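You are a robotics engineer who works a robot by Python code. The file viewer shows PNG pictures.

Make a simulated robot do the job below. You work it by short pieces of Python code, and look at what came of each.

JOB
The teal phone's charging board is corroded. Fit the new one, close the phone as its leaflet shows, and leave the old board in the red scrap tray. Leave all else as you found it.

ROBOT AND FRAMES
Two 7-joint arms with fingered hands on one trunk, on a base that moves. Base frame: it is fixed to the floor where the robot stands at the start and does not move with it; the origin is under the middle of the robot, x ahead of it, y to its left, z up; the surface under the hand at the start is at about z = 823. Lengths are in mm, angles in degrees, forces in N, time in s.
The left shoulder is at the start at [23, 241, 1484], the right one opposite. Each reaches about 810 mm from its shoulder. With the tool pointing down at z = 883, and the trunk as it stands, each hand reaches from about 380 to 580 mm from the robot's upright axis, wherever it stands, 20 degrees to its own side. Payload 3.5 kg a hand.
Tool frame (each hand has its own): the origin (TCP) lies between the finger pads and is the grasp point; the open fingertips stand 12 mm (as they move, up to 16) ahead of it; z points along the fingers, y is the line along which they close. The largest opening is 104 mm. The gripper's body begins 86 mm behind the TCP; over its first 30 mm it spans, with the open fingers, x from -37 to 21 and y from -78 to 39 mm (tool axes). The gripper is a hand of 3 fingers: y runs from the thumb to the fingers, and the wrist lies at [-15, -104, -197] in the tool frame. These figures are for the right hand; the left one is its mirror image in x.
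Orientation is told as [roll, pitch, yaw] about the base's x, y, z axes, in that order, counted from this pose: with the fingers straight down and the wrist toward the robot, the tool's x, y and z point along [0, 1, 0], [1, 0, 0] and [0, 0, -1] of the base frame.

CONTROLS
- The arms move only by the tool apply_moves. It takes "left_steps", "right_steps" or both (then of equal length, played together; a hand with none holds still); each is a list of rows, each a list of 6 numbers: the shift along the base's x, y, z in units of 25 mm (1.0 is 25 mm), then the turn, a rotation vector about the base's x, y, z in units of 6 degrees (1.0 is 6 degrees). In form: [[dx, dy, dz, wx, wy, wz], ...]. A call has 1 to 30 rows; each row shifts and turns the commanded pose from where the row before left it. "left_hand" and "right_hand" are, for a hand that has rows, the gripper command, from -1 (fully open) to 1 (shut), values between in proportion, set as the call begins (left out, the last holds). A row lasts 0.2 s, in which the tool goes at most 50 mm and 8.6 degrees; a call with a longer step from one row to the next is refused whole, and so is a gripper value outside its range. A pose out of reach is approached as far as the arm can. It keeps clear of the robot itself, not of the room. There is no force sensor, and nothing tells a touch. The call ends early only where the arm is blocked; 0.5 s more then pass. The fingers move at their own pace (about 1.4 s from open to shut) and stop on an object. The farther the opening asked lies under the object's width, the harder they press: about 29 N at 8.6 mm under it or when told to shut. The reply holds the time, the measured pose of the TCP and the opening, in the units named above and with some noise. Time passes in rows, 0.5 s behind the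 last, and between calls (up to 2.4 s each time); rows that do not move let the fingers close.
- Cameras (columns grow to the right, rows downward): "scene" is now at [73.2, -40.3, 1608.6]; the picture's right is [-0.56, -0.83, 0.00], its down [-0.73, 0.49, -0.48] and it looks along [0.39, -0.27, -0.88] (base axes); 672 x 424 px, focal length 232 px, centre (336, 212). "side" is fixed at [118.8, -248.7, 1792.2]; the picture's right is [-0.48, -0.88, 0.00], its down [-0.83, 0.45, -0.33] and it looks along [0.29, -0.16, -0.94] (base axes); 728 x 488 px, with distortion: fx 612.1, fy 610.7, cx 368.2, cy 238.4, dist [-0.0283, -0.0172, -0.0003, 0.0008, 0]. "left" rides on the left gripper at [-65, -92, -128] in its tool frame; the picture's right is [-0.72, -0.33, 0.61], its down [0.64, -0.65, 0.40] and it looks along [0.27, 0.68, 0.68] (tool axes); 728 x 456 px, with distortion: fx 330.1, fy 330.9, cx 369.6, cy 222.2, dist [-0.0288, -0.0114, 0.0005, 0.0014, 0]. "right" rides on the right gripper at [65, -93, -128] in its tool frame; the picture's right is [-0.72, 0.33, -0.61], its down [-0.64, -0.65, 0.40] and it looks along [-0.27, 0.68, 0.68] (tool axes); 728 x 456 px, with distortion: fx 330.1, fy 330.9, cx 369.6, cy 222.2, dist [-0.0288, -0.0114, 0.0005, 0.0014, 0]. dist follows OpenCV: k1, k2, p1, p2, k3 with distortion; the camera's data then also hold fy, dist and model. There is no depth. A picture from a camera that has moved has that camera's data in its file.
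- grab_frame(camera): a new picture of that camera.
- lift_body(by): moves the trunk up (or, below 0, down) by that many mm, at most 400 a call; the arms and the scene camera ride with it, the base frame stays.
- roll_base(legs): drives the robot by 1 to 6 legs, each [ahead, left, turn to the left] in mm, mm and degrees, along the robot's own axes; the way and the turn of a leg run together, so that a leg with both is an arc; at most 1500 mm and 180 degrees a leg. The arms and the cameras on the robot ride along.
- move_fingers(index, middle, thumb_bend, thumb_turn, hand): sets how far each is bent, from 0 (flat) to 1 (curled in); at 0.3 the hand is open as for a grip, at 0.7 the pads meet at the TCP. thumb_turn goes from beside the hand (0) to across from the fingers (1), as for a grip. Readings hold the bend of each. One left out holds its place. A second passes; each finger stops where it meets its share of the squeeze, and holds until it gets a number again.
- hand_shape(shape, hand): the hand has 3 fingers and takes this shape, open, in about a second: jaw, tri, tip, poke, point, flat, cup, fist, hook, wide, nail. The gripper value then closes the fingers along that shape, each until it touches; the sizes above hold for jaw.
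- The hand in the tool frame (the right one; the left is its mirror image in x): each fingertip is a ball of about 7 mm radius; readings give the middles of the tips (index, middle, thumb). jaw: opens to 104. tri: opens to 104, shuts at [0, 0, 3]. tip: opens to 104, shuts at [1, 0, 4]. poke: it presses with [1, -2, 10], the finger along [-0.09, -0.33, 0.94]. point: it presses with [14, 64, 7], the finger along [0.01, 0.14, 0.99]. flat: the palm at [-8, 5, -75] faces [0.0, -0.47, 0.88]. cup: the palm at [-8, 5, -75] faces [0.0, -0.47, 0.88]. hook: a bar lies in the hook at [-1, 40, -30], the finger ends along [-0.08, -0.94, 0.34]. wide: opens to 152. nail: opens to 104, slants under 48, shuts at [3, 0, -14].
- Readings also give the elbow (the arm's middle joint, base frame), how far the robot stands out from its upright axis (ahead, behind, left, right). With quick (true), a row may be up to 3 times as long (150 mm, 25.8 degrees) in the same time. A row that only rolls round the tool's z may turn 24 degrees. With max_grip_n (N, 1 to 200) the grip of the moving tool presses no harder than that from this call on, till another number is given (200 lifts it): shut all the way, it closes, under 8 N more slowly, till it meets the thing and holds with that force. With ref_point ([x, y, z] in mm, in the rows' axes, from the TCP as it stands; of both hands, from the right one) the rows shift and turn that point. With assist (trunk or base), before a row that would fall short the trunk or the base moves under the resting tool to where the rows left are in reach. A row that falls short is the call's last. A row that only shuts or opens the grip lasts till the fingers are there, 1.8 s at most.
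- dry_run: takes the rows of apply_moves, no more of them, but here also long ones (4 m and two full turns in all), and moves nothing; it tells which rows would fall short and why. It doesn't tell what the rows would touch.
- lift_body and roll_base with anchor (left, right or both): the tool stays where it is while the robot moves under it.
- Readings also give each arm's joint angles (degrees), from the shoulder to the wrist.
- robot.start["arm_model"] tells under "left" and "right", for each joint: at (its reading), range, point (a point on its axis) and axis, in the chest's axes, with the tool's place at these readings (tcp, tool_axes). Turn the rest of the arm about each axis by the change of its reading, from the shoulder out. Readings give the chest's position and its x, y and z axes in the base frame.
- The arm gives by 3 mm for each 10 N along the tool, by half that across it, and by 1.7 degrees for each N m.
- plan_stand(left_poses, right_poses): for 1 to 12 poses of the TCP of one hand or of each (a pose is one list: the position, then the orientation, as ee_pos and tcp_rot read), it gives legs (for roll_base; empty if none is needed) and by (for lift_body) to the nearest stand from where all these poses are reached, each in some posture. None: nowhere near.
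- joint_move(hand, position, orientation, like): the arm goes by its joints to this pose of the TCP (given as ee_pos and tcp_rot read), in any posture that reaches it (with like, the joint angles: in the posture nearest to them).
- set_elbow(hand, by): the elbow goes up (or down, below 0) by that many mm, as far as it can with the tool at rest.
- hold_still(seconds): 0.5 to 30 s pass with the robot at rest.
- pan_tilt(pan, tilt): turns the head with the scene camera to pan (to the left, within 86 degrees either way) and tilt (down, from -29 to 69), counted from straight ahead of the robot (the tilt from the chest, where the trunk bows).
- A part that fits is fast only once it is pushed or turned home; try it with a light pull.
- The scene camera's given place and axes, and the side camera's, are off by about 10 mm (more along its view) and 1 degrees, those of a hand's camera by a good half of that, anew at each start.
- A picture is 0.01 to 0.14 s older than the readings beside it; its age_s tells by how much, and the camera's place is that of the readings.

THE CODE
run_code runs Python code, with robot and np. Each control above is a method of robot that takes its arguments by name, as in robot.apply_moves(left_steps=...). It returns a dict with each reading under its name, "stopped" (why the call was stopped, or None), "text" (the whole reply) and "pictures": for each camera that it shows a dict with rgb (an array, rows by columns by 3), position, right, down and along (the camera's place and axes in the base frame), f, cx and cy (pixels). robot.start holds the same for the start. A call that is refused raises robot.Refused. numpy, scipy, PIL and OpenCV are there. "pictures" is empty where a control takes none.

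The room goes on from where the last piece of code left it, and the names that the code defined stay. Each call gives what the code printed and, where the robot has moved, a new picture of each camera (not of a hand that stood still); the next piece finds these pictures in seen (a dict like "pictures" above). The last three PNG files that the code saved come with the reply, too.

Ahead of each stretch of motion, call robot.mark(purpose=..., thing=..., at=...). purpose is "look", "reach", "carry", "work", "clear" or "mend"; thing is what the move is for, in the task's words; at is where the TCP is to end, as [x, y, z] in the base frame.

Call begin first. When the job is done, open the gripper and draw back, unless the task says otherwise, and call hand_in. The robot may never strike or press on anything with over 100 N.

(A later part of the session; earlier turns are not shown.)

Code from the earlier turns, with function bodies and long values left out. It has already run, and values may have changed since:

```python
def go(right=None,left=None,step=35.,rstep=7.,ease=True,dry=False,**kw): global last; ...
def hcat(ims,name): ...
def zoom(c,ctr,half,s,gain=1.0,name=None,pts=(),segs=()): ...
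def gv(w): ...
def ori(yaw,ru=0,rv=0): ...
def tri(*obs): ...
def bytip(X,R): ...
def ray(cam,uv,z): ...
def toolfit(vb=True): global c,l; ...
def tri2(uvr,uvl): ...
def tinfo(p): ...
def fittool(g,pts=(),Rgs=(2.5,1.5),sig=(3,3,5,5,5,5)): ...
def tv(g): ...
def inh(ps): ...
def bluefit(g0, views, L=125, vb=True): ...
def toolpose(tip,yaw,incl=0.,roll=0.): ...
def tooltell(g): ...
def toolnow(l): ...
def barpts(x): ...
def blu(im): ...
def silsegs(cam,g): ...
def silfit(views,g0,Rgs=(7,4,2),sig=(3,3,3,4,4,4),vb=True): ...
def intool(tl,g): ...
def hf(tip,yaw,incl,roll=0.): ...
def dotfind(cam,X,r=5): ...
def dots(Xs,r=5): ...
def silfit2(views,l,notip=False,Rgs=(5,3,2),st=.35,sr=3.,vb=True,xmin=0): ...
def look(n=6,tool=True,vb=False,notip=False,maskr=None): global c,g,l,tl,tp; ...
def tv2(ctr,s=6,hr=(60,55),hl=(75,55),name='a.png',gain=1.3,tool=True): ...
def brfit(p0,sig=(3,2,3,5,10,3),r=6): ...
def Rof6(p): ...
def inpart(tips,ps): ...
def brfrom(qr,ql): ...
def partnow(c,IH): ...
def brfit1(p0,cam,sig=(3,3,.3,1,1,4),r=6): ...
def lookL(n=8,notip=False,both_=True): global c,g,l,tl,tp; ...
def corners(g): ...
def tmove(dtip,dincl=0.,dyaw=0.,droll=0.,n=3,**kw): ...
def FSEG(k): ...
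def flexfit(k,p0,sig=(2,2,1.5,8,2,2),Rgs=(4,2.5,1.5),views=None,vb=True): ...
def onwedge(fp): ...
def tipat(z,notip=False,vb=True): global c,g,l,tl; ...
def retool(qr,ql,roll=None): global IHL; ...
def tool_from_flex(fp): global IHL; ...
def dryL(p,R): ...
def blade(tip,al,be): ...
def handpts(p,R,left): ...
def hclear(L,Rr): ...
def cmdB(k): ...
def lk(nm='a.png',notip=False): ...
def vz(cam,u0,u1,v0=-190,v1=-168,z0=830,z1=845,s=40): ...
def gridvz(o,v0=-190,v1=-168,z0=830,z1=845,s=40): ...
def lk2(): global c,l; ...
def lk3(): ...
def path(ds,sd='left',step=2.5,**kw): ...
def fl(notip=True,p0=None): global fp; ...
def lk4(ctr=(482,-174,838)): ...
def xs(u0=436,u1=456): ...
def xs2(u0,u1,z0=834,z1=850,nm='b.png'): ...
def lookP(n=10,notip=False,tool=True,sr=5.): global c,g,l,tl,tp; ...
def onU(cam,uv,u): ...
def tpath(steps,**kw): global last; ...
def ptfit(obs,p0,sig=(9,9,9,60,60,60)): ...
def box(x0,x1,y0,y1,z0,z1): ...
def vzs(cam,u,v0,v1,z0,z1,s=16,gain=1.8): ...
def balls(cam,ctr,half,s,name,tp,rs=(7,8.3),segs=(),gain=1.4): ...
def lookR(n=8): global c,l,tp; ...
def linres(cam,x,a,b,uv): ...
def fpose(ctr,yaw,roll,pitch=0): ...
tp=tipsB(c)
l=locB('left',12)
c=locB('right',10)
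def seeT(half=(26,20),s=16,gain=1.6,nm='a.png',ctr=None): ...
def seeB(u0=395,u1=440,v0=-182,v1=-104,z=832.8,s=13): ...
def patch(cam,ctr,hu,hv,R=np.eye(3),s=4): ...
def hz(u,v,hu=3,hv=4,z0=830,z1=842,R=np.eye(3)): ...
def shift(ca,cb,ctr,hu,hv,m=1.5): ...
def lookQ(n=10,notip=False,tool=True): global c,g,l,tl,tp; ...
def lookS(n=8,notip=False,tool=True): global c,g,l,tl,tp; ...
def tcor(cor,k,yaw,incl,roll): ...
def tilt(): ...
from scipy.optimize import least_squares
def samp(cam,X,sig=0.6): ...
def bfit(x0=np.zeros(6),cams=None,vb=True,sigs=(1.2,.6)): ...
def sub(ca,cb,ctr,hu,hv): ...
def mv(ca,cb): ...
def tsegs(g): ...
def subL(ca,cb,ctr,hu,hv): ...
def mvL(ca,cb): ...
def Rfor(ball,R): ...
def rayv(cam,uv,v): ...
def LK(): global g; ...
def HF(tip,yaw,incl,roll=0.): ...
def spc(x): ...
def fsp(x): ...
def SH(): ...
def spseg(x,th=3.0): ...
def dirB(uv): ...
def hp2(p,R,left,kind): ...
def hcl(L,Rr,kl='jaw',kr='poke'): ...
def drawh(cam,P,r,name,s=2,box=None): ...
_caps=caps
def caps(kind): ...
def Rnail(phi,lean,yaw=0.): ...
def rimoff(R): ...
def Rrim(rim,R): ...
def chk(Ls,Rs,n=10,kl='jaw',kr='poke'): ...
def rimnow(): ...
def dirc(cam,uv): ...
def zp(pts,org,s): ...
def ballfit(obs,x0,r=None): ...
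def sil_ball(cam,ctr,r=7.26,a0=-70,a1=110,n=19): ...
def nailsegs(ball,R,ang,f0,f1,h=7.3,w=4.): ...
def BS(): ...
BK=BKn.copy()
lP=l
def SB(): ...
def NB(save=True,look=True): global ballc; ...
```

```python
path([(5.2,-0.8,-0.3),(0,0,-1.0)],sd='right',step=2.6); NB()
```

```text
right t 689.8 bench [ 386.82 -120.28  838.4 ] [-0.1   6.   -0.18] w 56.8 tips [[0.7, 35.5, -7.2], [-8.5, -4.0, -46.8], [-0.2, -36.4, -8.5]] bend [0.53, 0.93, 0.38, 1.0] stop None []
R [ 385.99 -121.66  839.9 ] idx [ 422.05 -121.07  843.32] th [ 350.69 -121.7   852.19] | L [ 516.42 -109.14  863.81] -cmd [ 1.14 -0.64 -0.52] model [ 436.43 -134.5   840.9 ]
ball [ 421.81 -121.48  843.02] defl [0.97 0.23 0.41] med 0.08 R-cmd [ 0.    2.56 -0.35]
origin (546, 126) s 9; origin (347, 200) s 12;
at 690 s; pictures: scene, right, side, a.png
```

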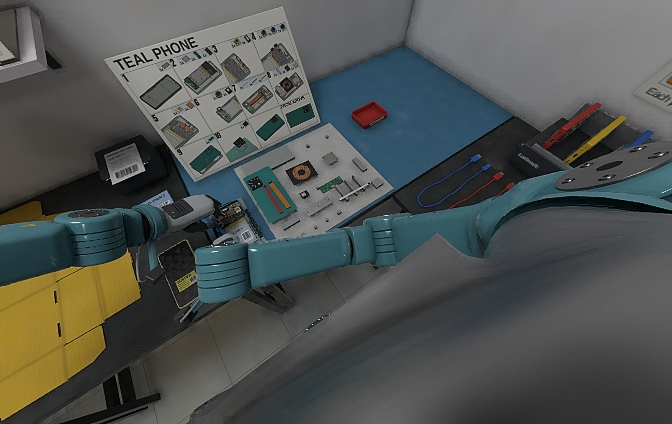

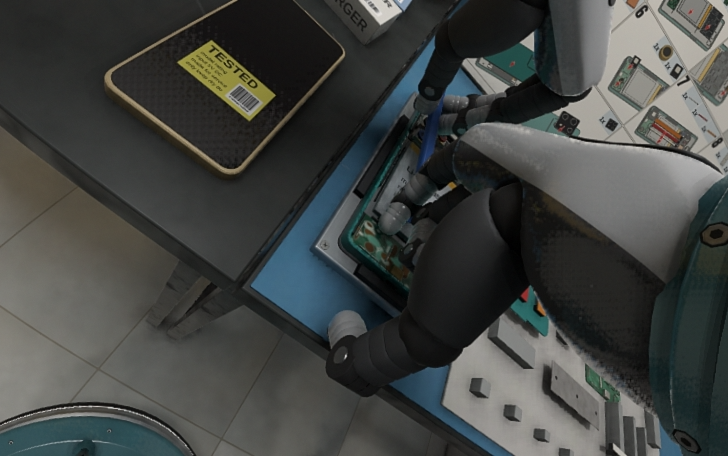

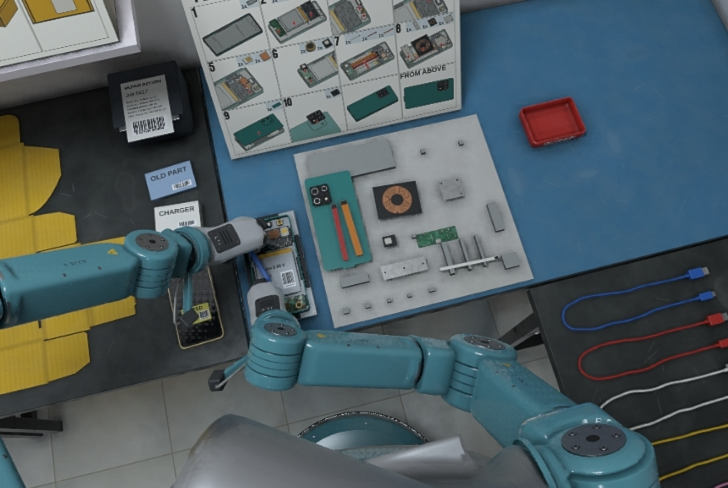

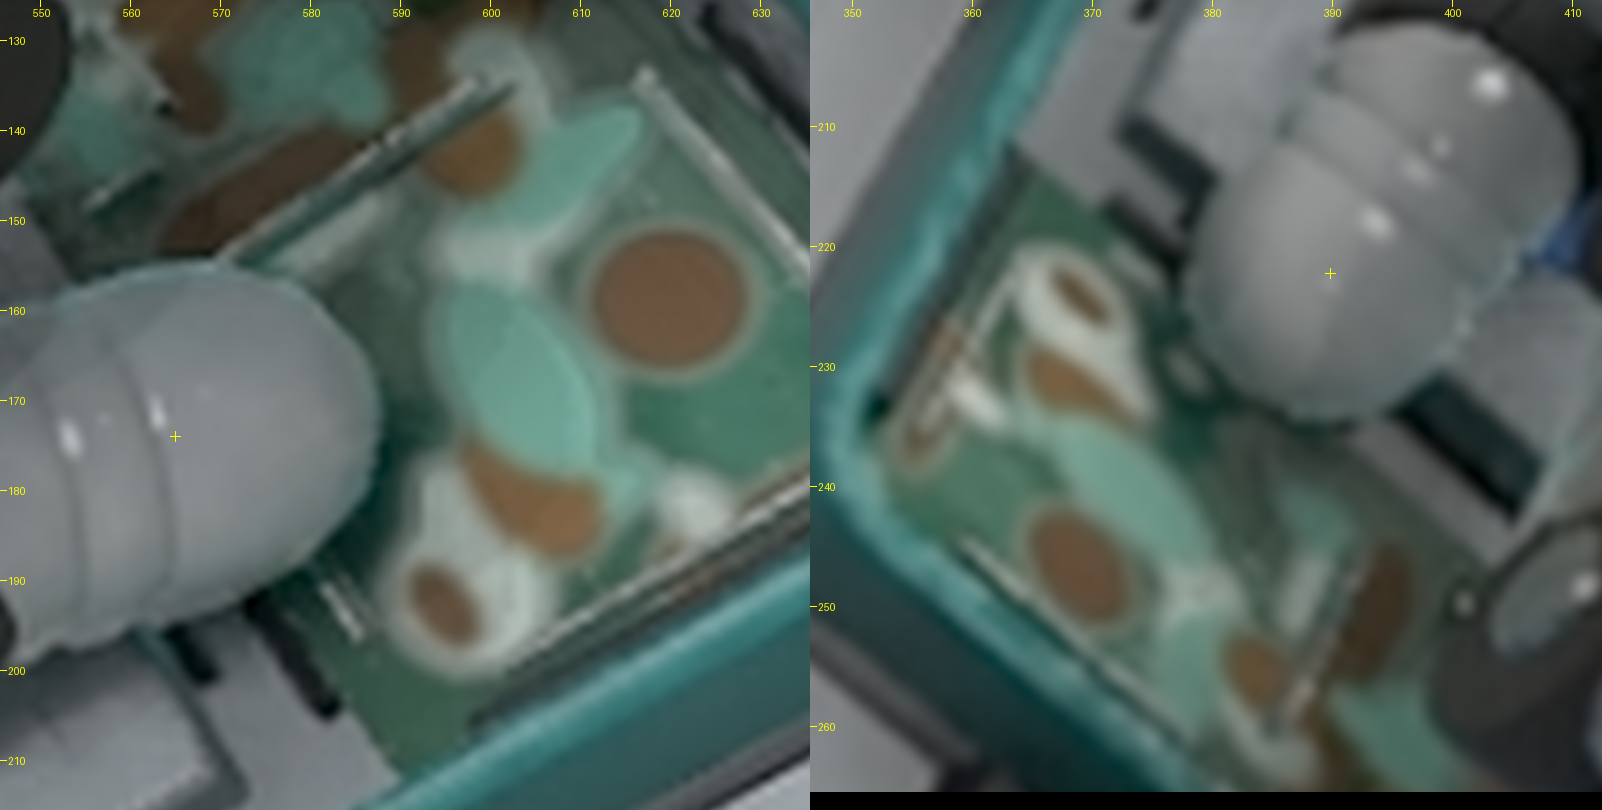

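```python
lP=l; path([(-0.2,0,-2.8)],sd='right',step=1.0); NB(); SB()
```

```text
right t 690.6 bench [ 385.86 -121.36  836.9 ] [-0.1   5.8  -0.18] w 56.6 tips [[0.0, 34.2, -8.2], [-8.5, -4.0, -46.8], [-0.2, -36.4, -8.5]] bend [0.53, 0.93, 0.38, 1.0] stop None []
R [ 385.72 -122.41  837.56] idx [ 420.59 -122.56  842.2 ] th [ 350.39 -122.39  849.76] | L [ 516.38 -109.18  863.87] -cmd [ 1.1  -0.67 -0.47] model [ 436.39 -134.52  840.95]
ball [ 421.09 -122.05  841.19] defl [0.51 0.45 0.84] med 0.11 R-cmd [-0.06  1.81  0.11]
origin (546, 126) s 9; origin (349, 197) s 12; [('farL', [0.0, 0.0]), ('nearL', [0.0, 0.0]), ('shell', [0.0, 0.0]), ('batt', [0.0, 0.0])]
at 691 s; pictures: scene, side, a.png
```

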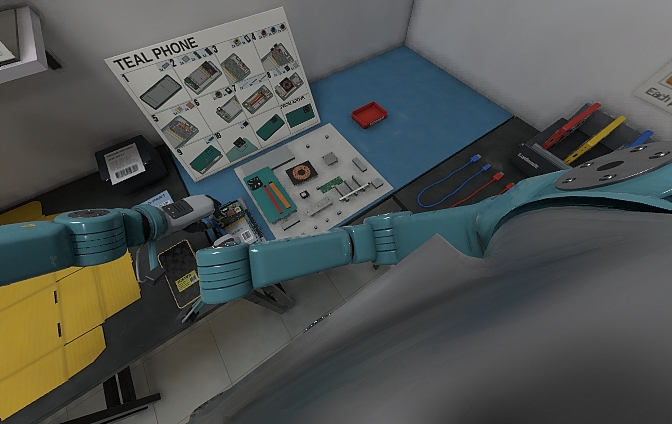

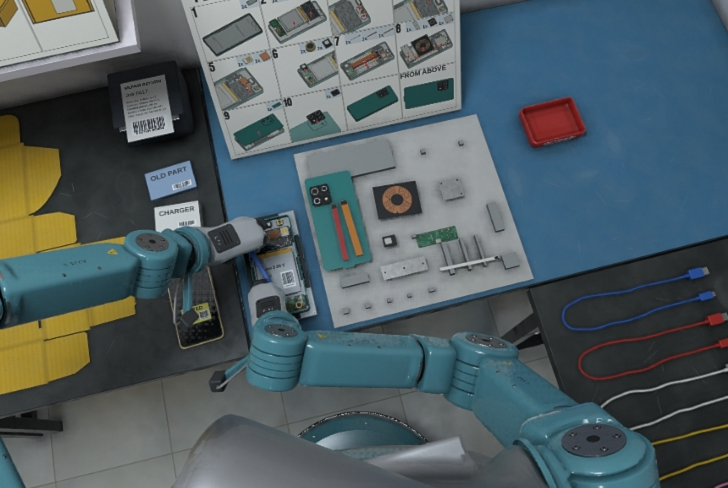

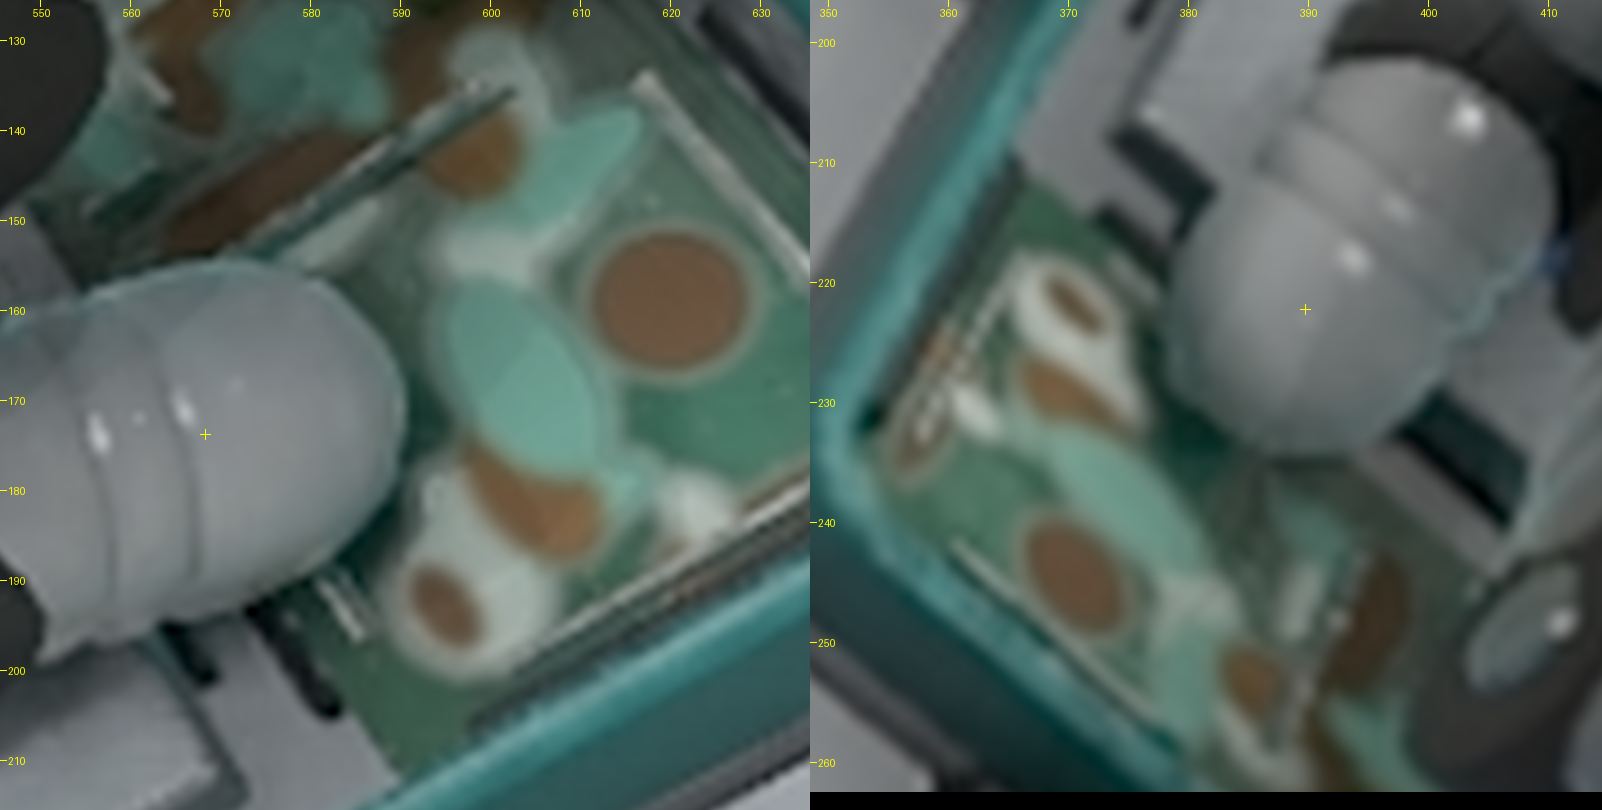

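```python
path([(-0.8,0,-0.5),(-2.4,0,0)],sd='right',step=0.8); NB(); SB()
```

```text
right t 691.7 bench [ 383.3  -121.83  838.1 ] [-0.2   5.8  -0.18] w 57.0 tips [[-0.6, 36.0, -6.8], [-8.5, -4.0, -46.8], [-0.2, -36.4, -8.5]] bend [0.52, 0.93, 0.38, 1.0] stop None []
R [ 383.63 -122.47  838.01] idx [ 420.14 -123.22  841.11] th [ 348.29 -122.46  850.18] | L [ 516.88 -109.31  863.51] -cmd [ 1.6  -0.8  -0.83] model [ 436.88 -134.64  840.63]
ball [ 420.28 -122.52  840.38] defl [ 1.81  0.04 -0.46] med 0.16 R-cmd [1.05 1.75 1.06]
origin (548, 125) s 9; origin (349, 195) s 12; [('farL', [0.5, 0.0]), ('nearL', [0.5, 0.0]), ('shell', [0.5, 0.1]), ('batt', [0.4, 0.0])]
at 692 s; pictures: scene, left, side, a.png
```

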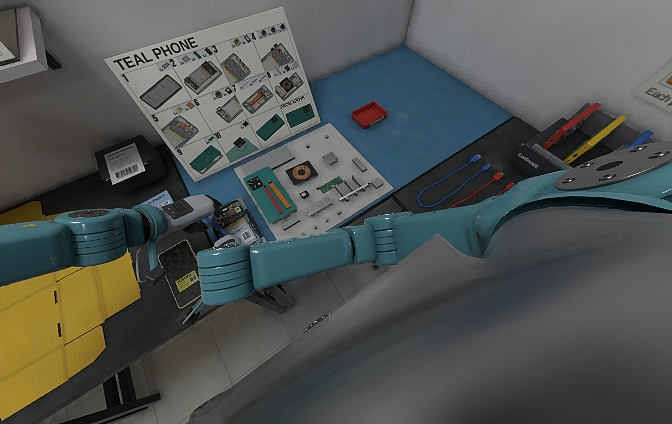

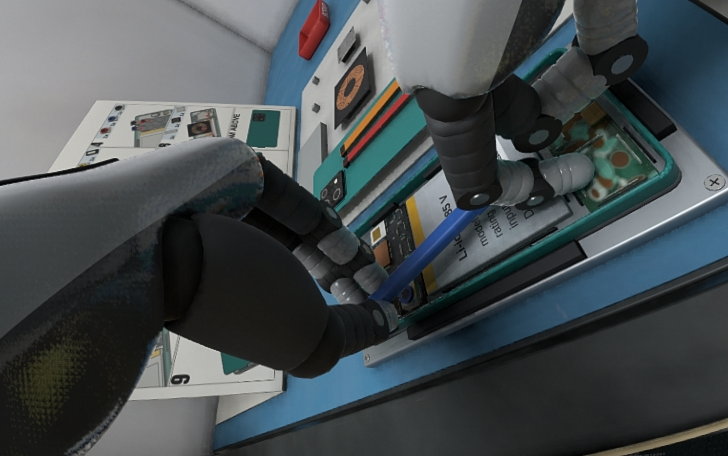

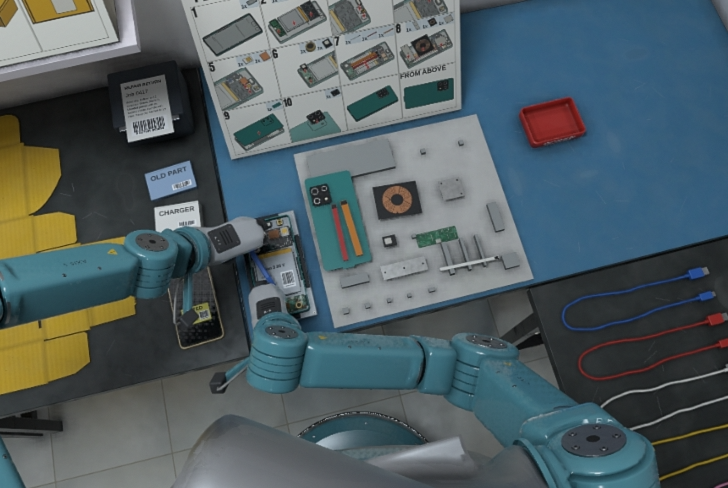

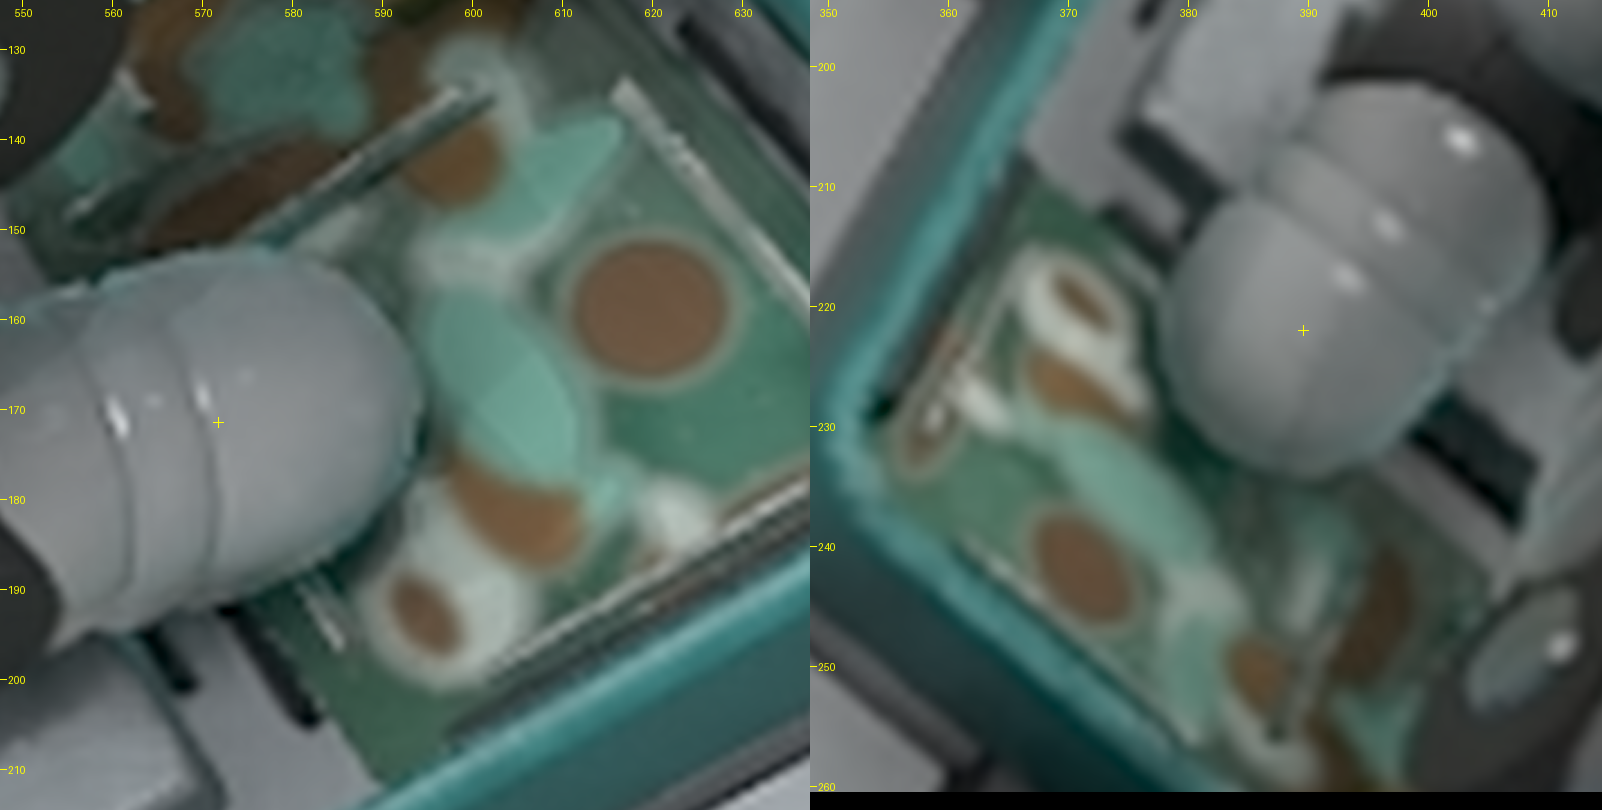

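```python
path([(-3.5,0,0)],sd='right',step=0.9); NB(); SB()
```

```text
right t 693.0 bench [ 380.3  -122.21  837.  ] [-0.1   5.7  -0.18] w 57.1 tips [[-1.1, 36.3, -8.1], [-8.5, -4.0, -46.8], [-0.2, -36.4, -8.5]] bend [0.52, 0.93, 0.38, 1.0] stop None []
R [ 380.56 -122.83  837.23] idx [ 417.48 -124.09  841.69] th [ 345.18 -122.82  849.29] | L [ 516.39 -109.18  863.69] -cmd [ 1.12 -0.67 -0.65] model [ 436.39 -134.49  840.78]
ball [ 417.32 -123.17  840.16] defl [ 1.92 -0.25  0.01] med 0.41 R-cmd [1.48 1.39 0.28]
origin (546, 126) s 9; origin (351, 191) s 12; [('farL', [0.0, 0.0]), ('nearL', [0.0, 0.0]), ('shell', [-0.1, -0.1]), ('batt', [0.1, 0.0])]
at 693 s; pictures: scene, right, side, a.png
```

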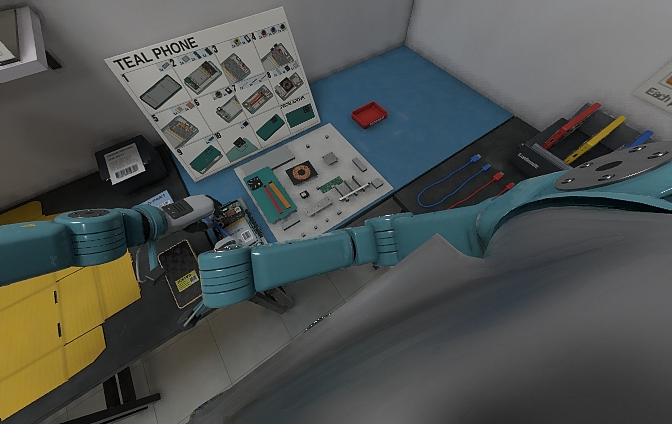

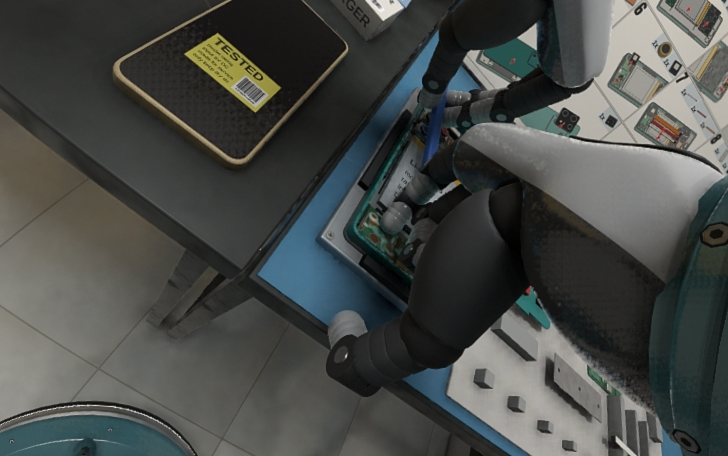

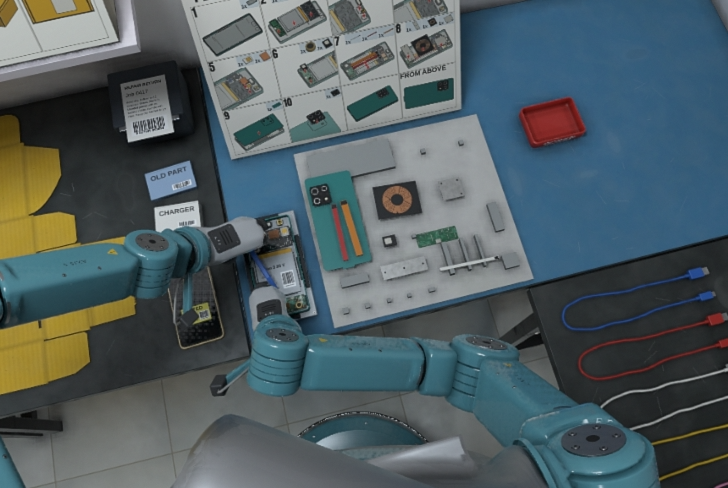

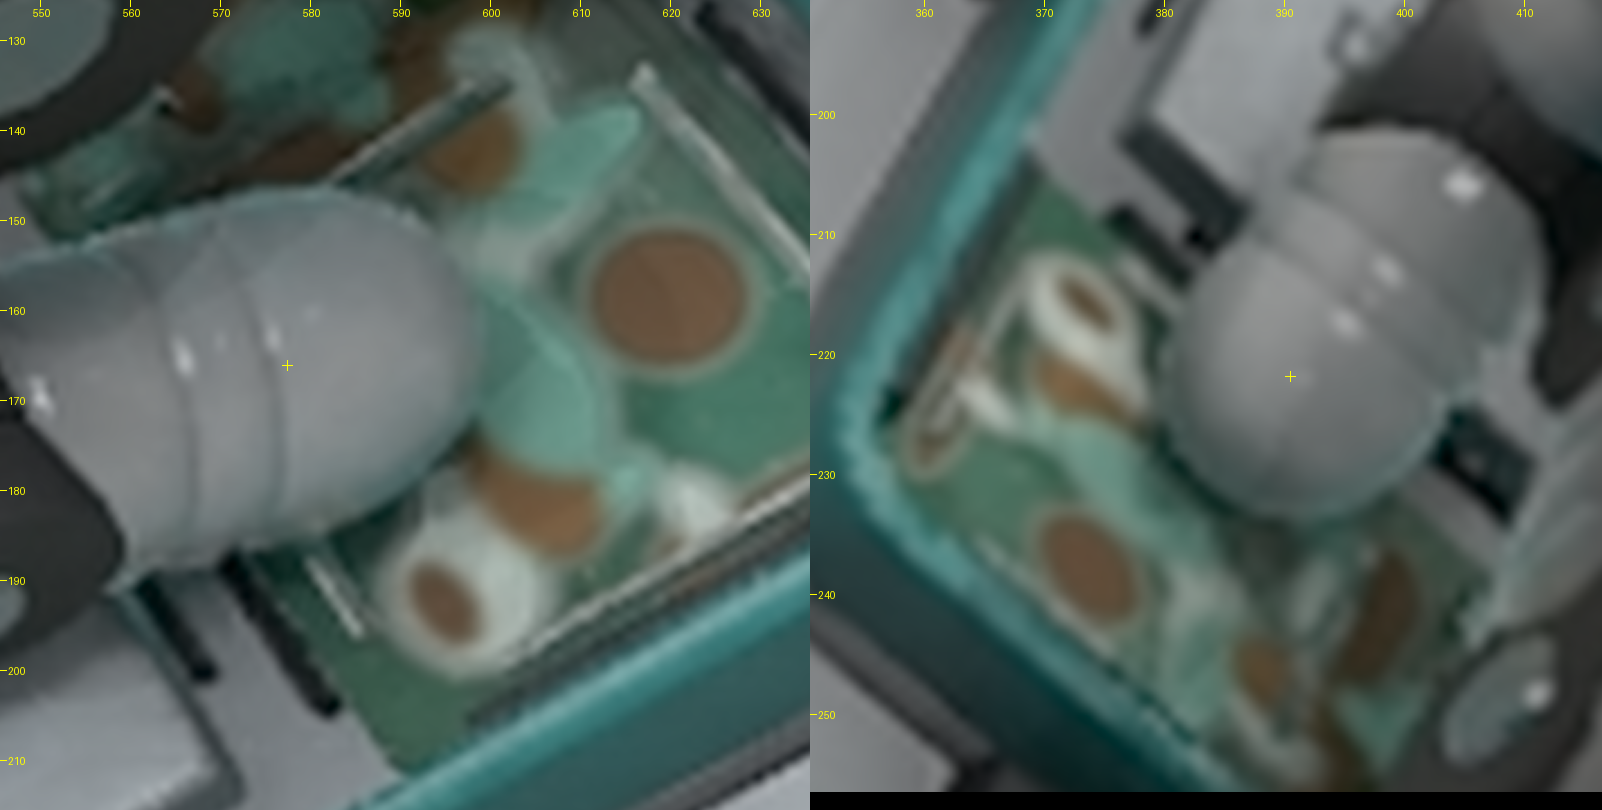

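```python
_caps2=caps
def caps(kind):
    if kind!='n57': return _caps2(kind)
    P=_caps('poke')[15:]
    ch=[[(0,34.4,-6.4,7.5),(1,47,-17.7,9.5),(5,46,-44,11),(12,27,-90,12)],[(-13,32,-31,11.5),(-12,27,-90,12)],[(0,-36,-7,8.5),(0,-52,-22,12),(0,-55,-60,17),(-3,-52,-110,23)]]
    for q in ch:
        q=np.array(q,float)
        for a,b in zip(q[:-1],q[1:]): P=np.r_[P,np.linspace(a,b,5)]
    return P
drawh(l,*hp2(c['tcp'],c['Rt'],False,'n57'),'a.png',3,(360,0,728,260))
for pit in (6,12,18):
  for lean in (0,12):
    R=ori(0,lean,pit); out=[]
    for ty in (-10,5,20,30):
        out.append((ty,hcl(hf((413,-143,833.5),ty,9,0),Rfor((418,-122,851),R),'jaw','n57')[0]))
    print(pit,lean,out,'now',hcl(cmdB('left'),Rfor((422,-122,841),R),'jaw','n57')[0])
```

```text
6 0 [(-10, 26), (5, 23), (20, 17), (30, 13)] now 44
6 12 [(-10, 22), (5, 24), (20, 21), (30, 19)] now 47
12 0 [(-10, 16), (5, 14), (20, 8), (30, 5)] now 35
12 12 [(-10, 13), (5, 15), (20, 13), (30, 12)] now 38
18 0 [(-10, 7), (5, 6), (20, 0), (30, -3)] now 27
18 12 [(-10, 3), (5, 6), (20, 5), (30, 4)] now 28
at 693 s; pictures: a.png
```

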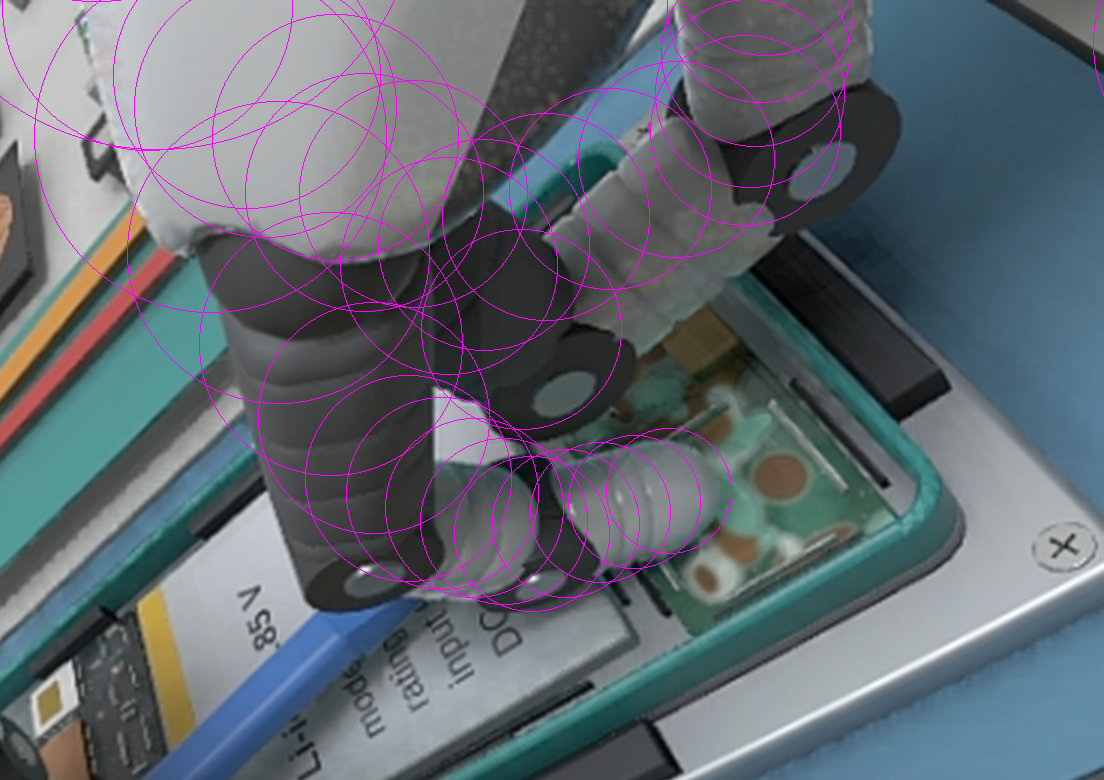

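```python
p,R=cmdB('right'); RV=ori(0,0,11); BK=np.array([0.06,36.3,-3.2]); off=np.array([0.3,1.8,-0.3])
go(right=[(p+[0.5,0,5],R),(np.array([421.8,-121.7,845.0])-RV@BK-off,RV)],step=3,rstep=2,right_hand=gv(60.5)); NB()
BK=c['Rt'].T@(ballc-c['tcp']); print(BK)
zoom(l,ballc+[6,0,6],(60,50),9,gain=1.4,name='b.png');
```

```text
right t 694.7 bench [ 386.79 -121.74  847.9 ] [ 0.1  11.1  -0.18] w 61.1 tips [[-0.4, 36.8, -3.5], [-8.5, -4.0, -46.8], [0.3, -38.1, -5.1]] bend [0.5, 0.93, 0.38, 1.0] stop None []
R [ 385.95 -122.8   848.5 ] idx [ 422.75 -123.32  844.95] th [ 349.52 -122.37  860.73] | L [ 516.45 -109.14  863.84] -cmd [ 1.18 -0.63 -0.5 ] model [ 436.46 -134.48  840.94]
ball [ 423.41 -122.35  845.3 ] defl [1.2  0.51 0.55] med 0.1 R-cmd [ 0.7   0.76 -0.59]
origin (547, 126) s 9; origin (340, 201) s 12; [ 0.57 37.38 -3.97]
origin (474, 126) s 9;
at 695 s; pictures: scene, right, side, a.png, b.png
```

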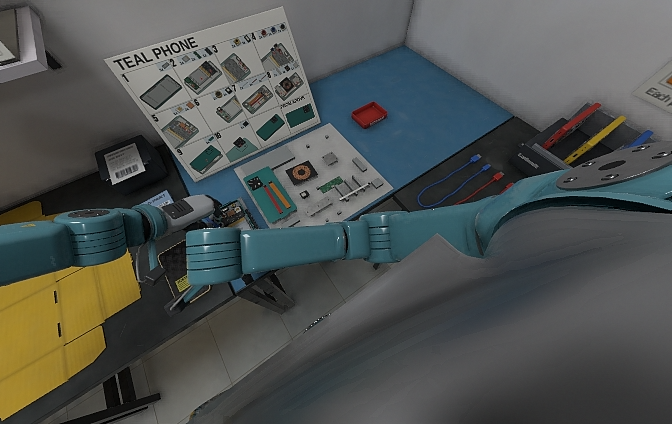

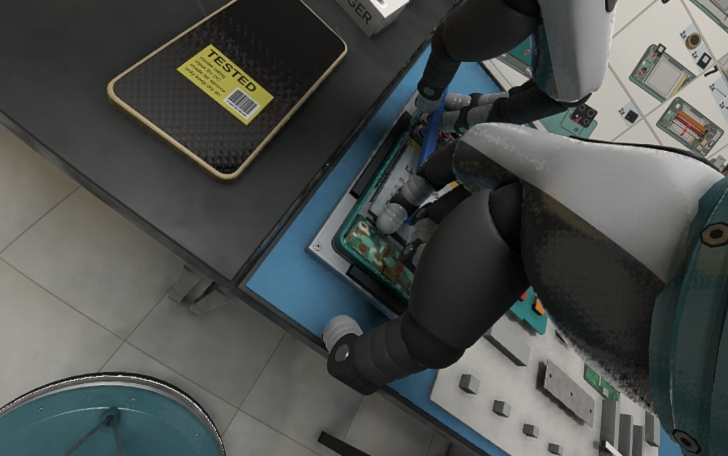

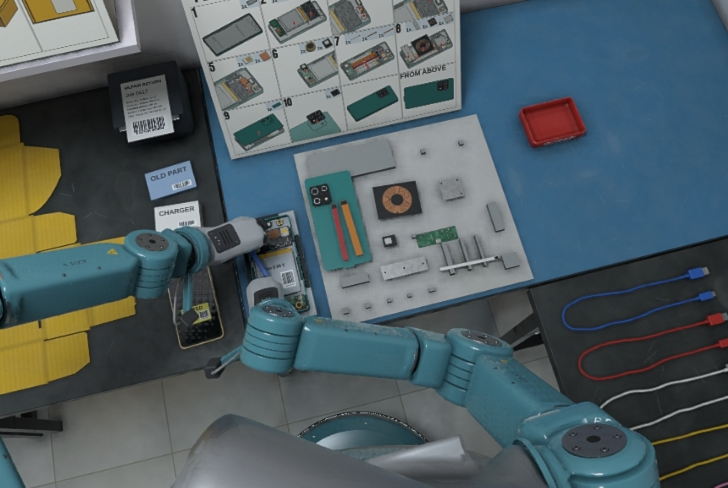

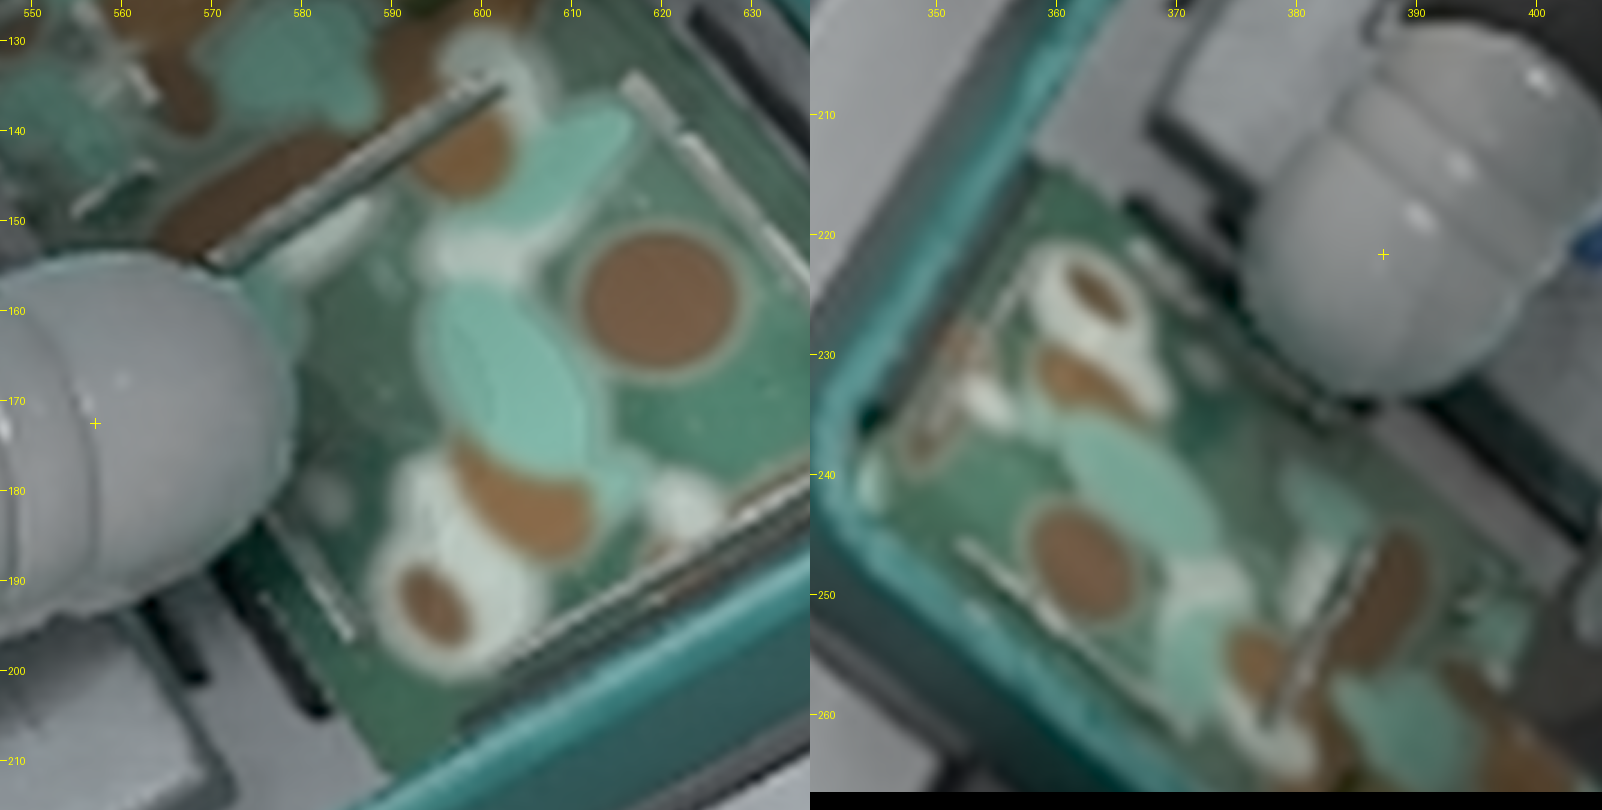

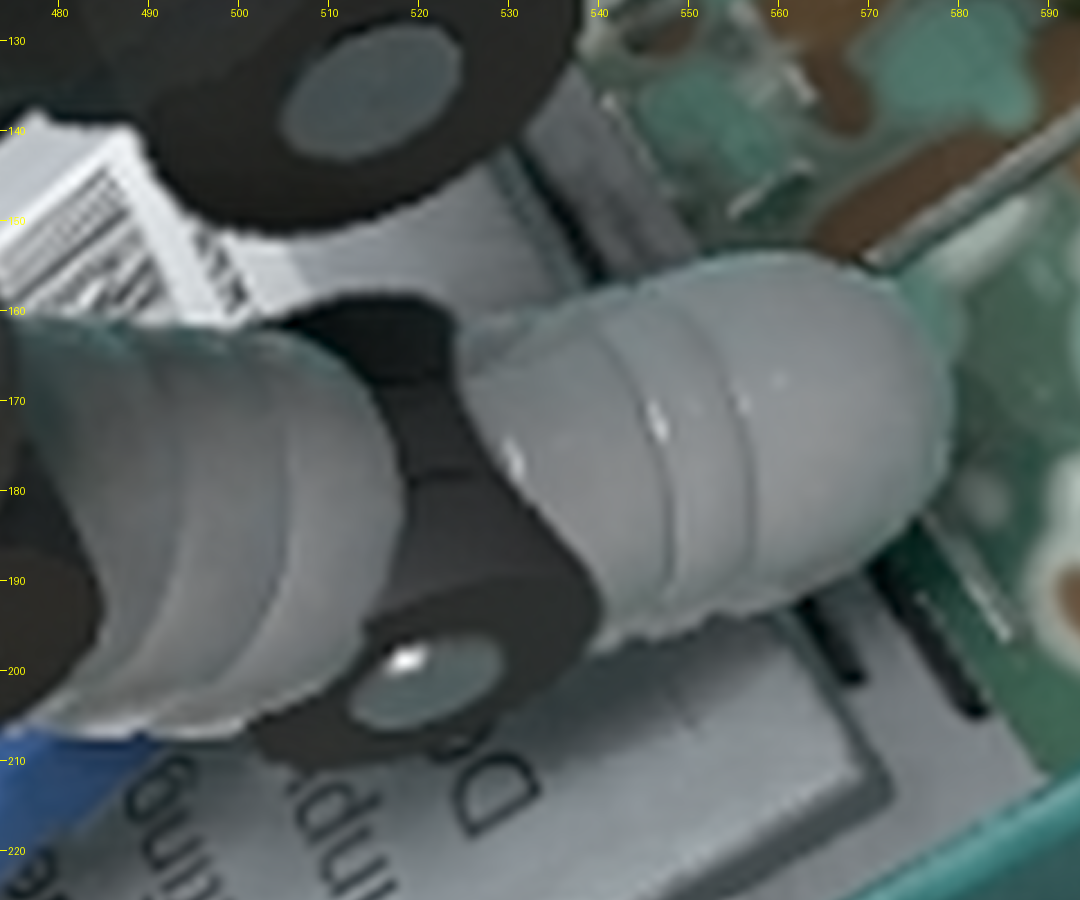

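```python
def link(px):
    C,d=dirc(l,px)
    for dv in (8.5,10):
        P=C+d*((ballc[1]+dv-C[1])/d[1]); q=P-ballc; print(dv,q.round(1),'angle',np.degrees(np.arctan2(q[2],q[0])).round(0),'len',np.hypot(q[0],q[2]).round(1))
link(zp([(428,683)],(474,126),9)[0])
```

```text
8.5 [13.2  8.5  9.7] angle 36.0 len 16.4
10 [12.5 10.  11.9] angle 43.0 len 17.2
at 695 s; pictures: none, as the robot has not moved
```

```python
RV=ori(0,0,-1); BK=np.array([0.5,39.8,-0.8]); off=np.array([0.5,1.3,-0.5])
go(right=[(np.array([421.8,-122.0,845.3])-RV@BK-off,RV)],step=3,rstep=2.5,right_hand=gv(65)); NB()
BK=c['Rt'].T@(ballc-c['tcp']); print(BK)
zoom(l,ballc+[6,0,6],(60,50),9,gain=1.4,name='b.png');
```

```text
right t 696.3 bench [ 382.87 -122.15  844.2 ] [ 0.2  -1.   -0.28] w 64.6 tips [[0.3, 40.3, -1.0], [-8.5, -4.0, -46.8], [0.2, -40.9, -2.7]] bend [0.47, 0.93, 0.39, 1.0] stop None []
R [ 382.3  -122.49  844.74] idx [ 422.58 -122.41  846.45] th [ 341.36 -122.07  846.72] | L [ 516.46 -109.12  863.78] -cmd [ 1.18 -0.62 -0.56] model [ 436.47 -134.47  840.89]
ball [ 421.83 -122.38  846.15] defl [-0.25 -0.18 -0.09] med 0.09 R-cmd [0.78 1.31 0.43]
origin (547, 126) s 9; origin (339, 200) s 12; [ 0.32 39.55 -0.72]
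origin (477, 123) s 9;
at 696 s; pictures: scene, right, side, a.png, b.png
```

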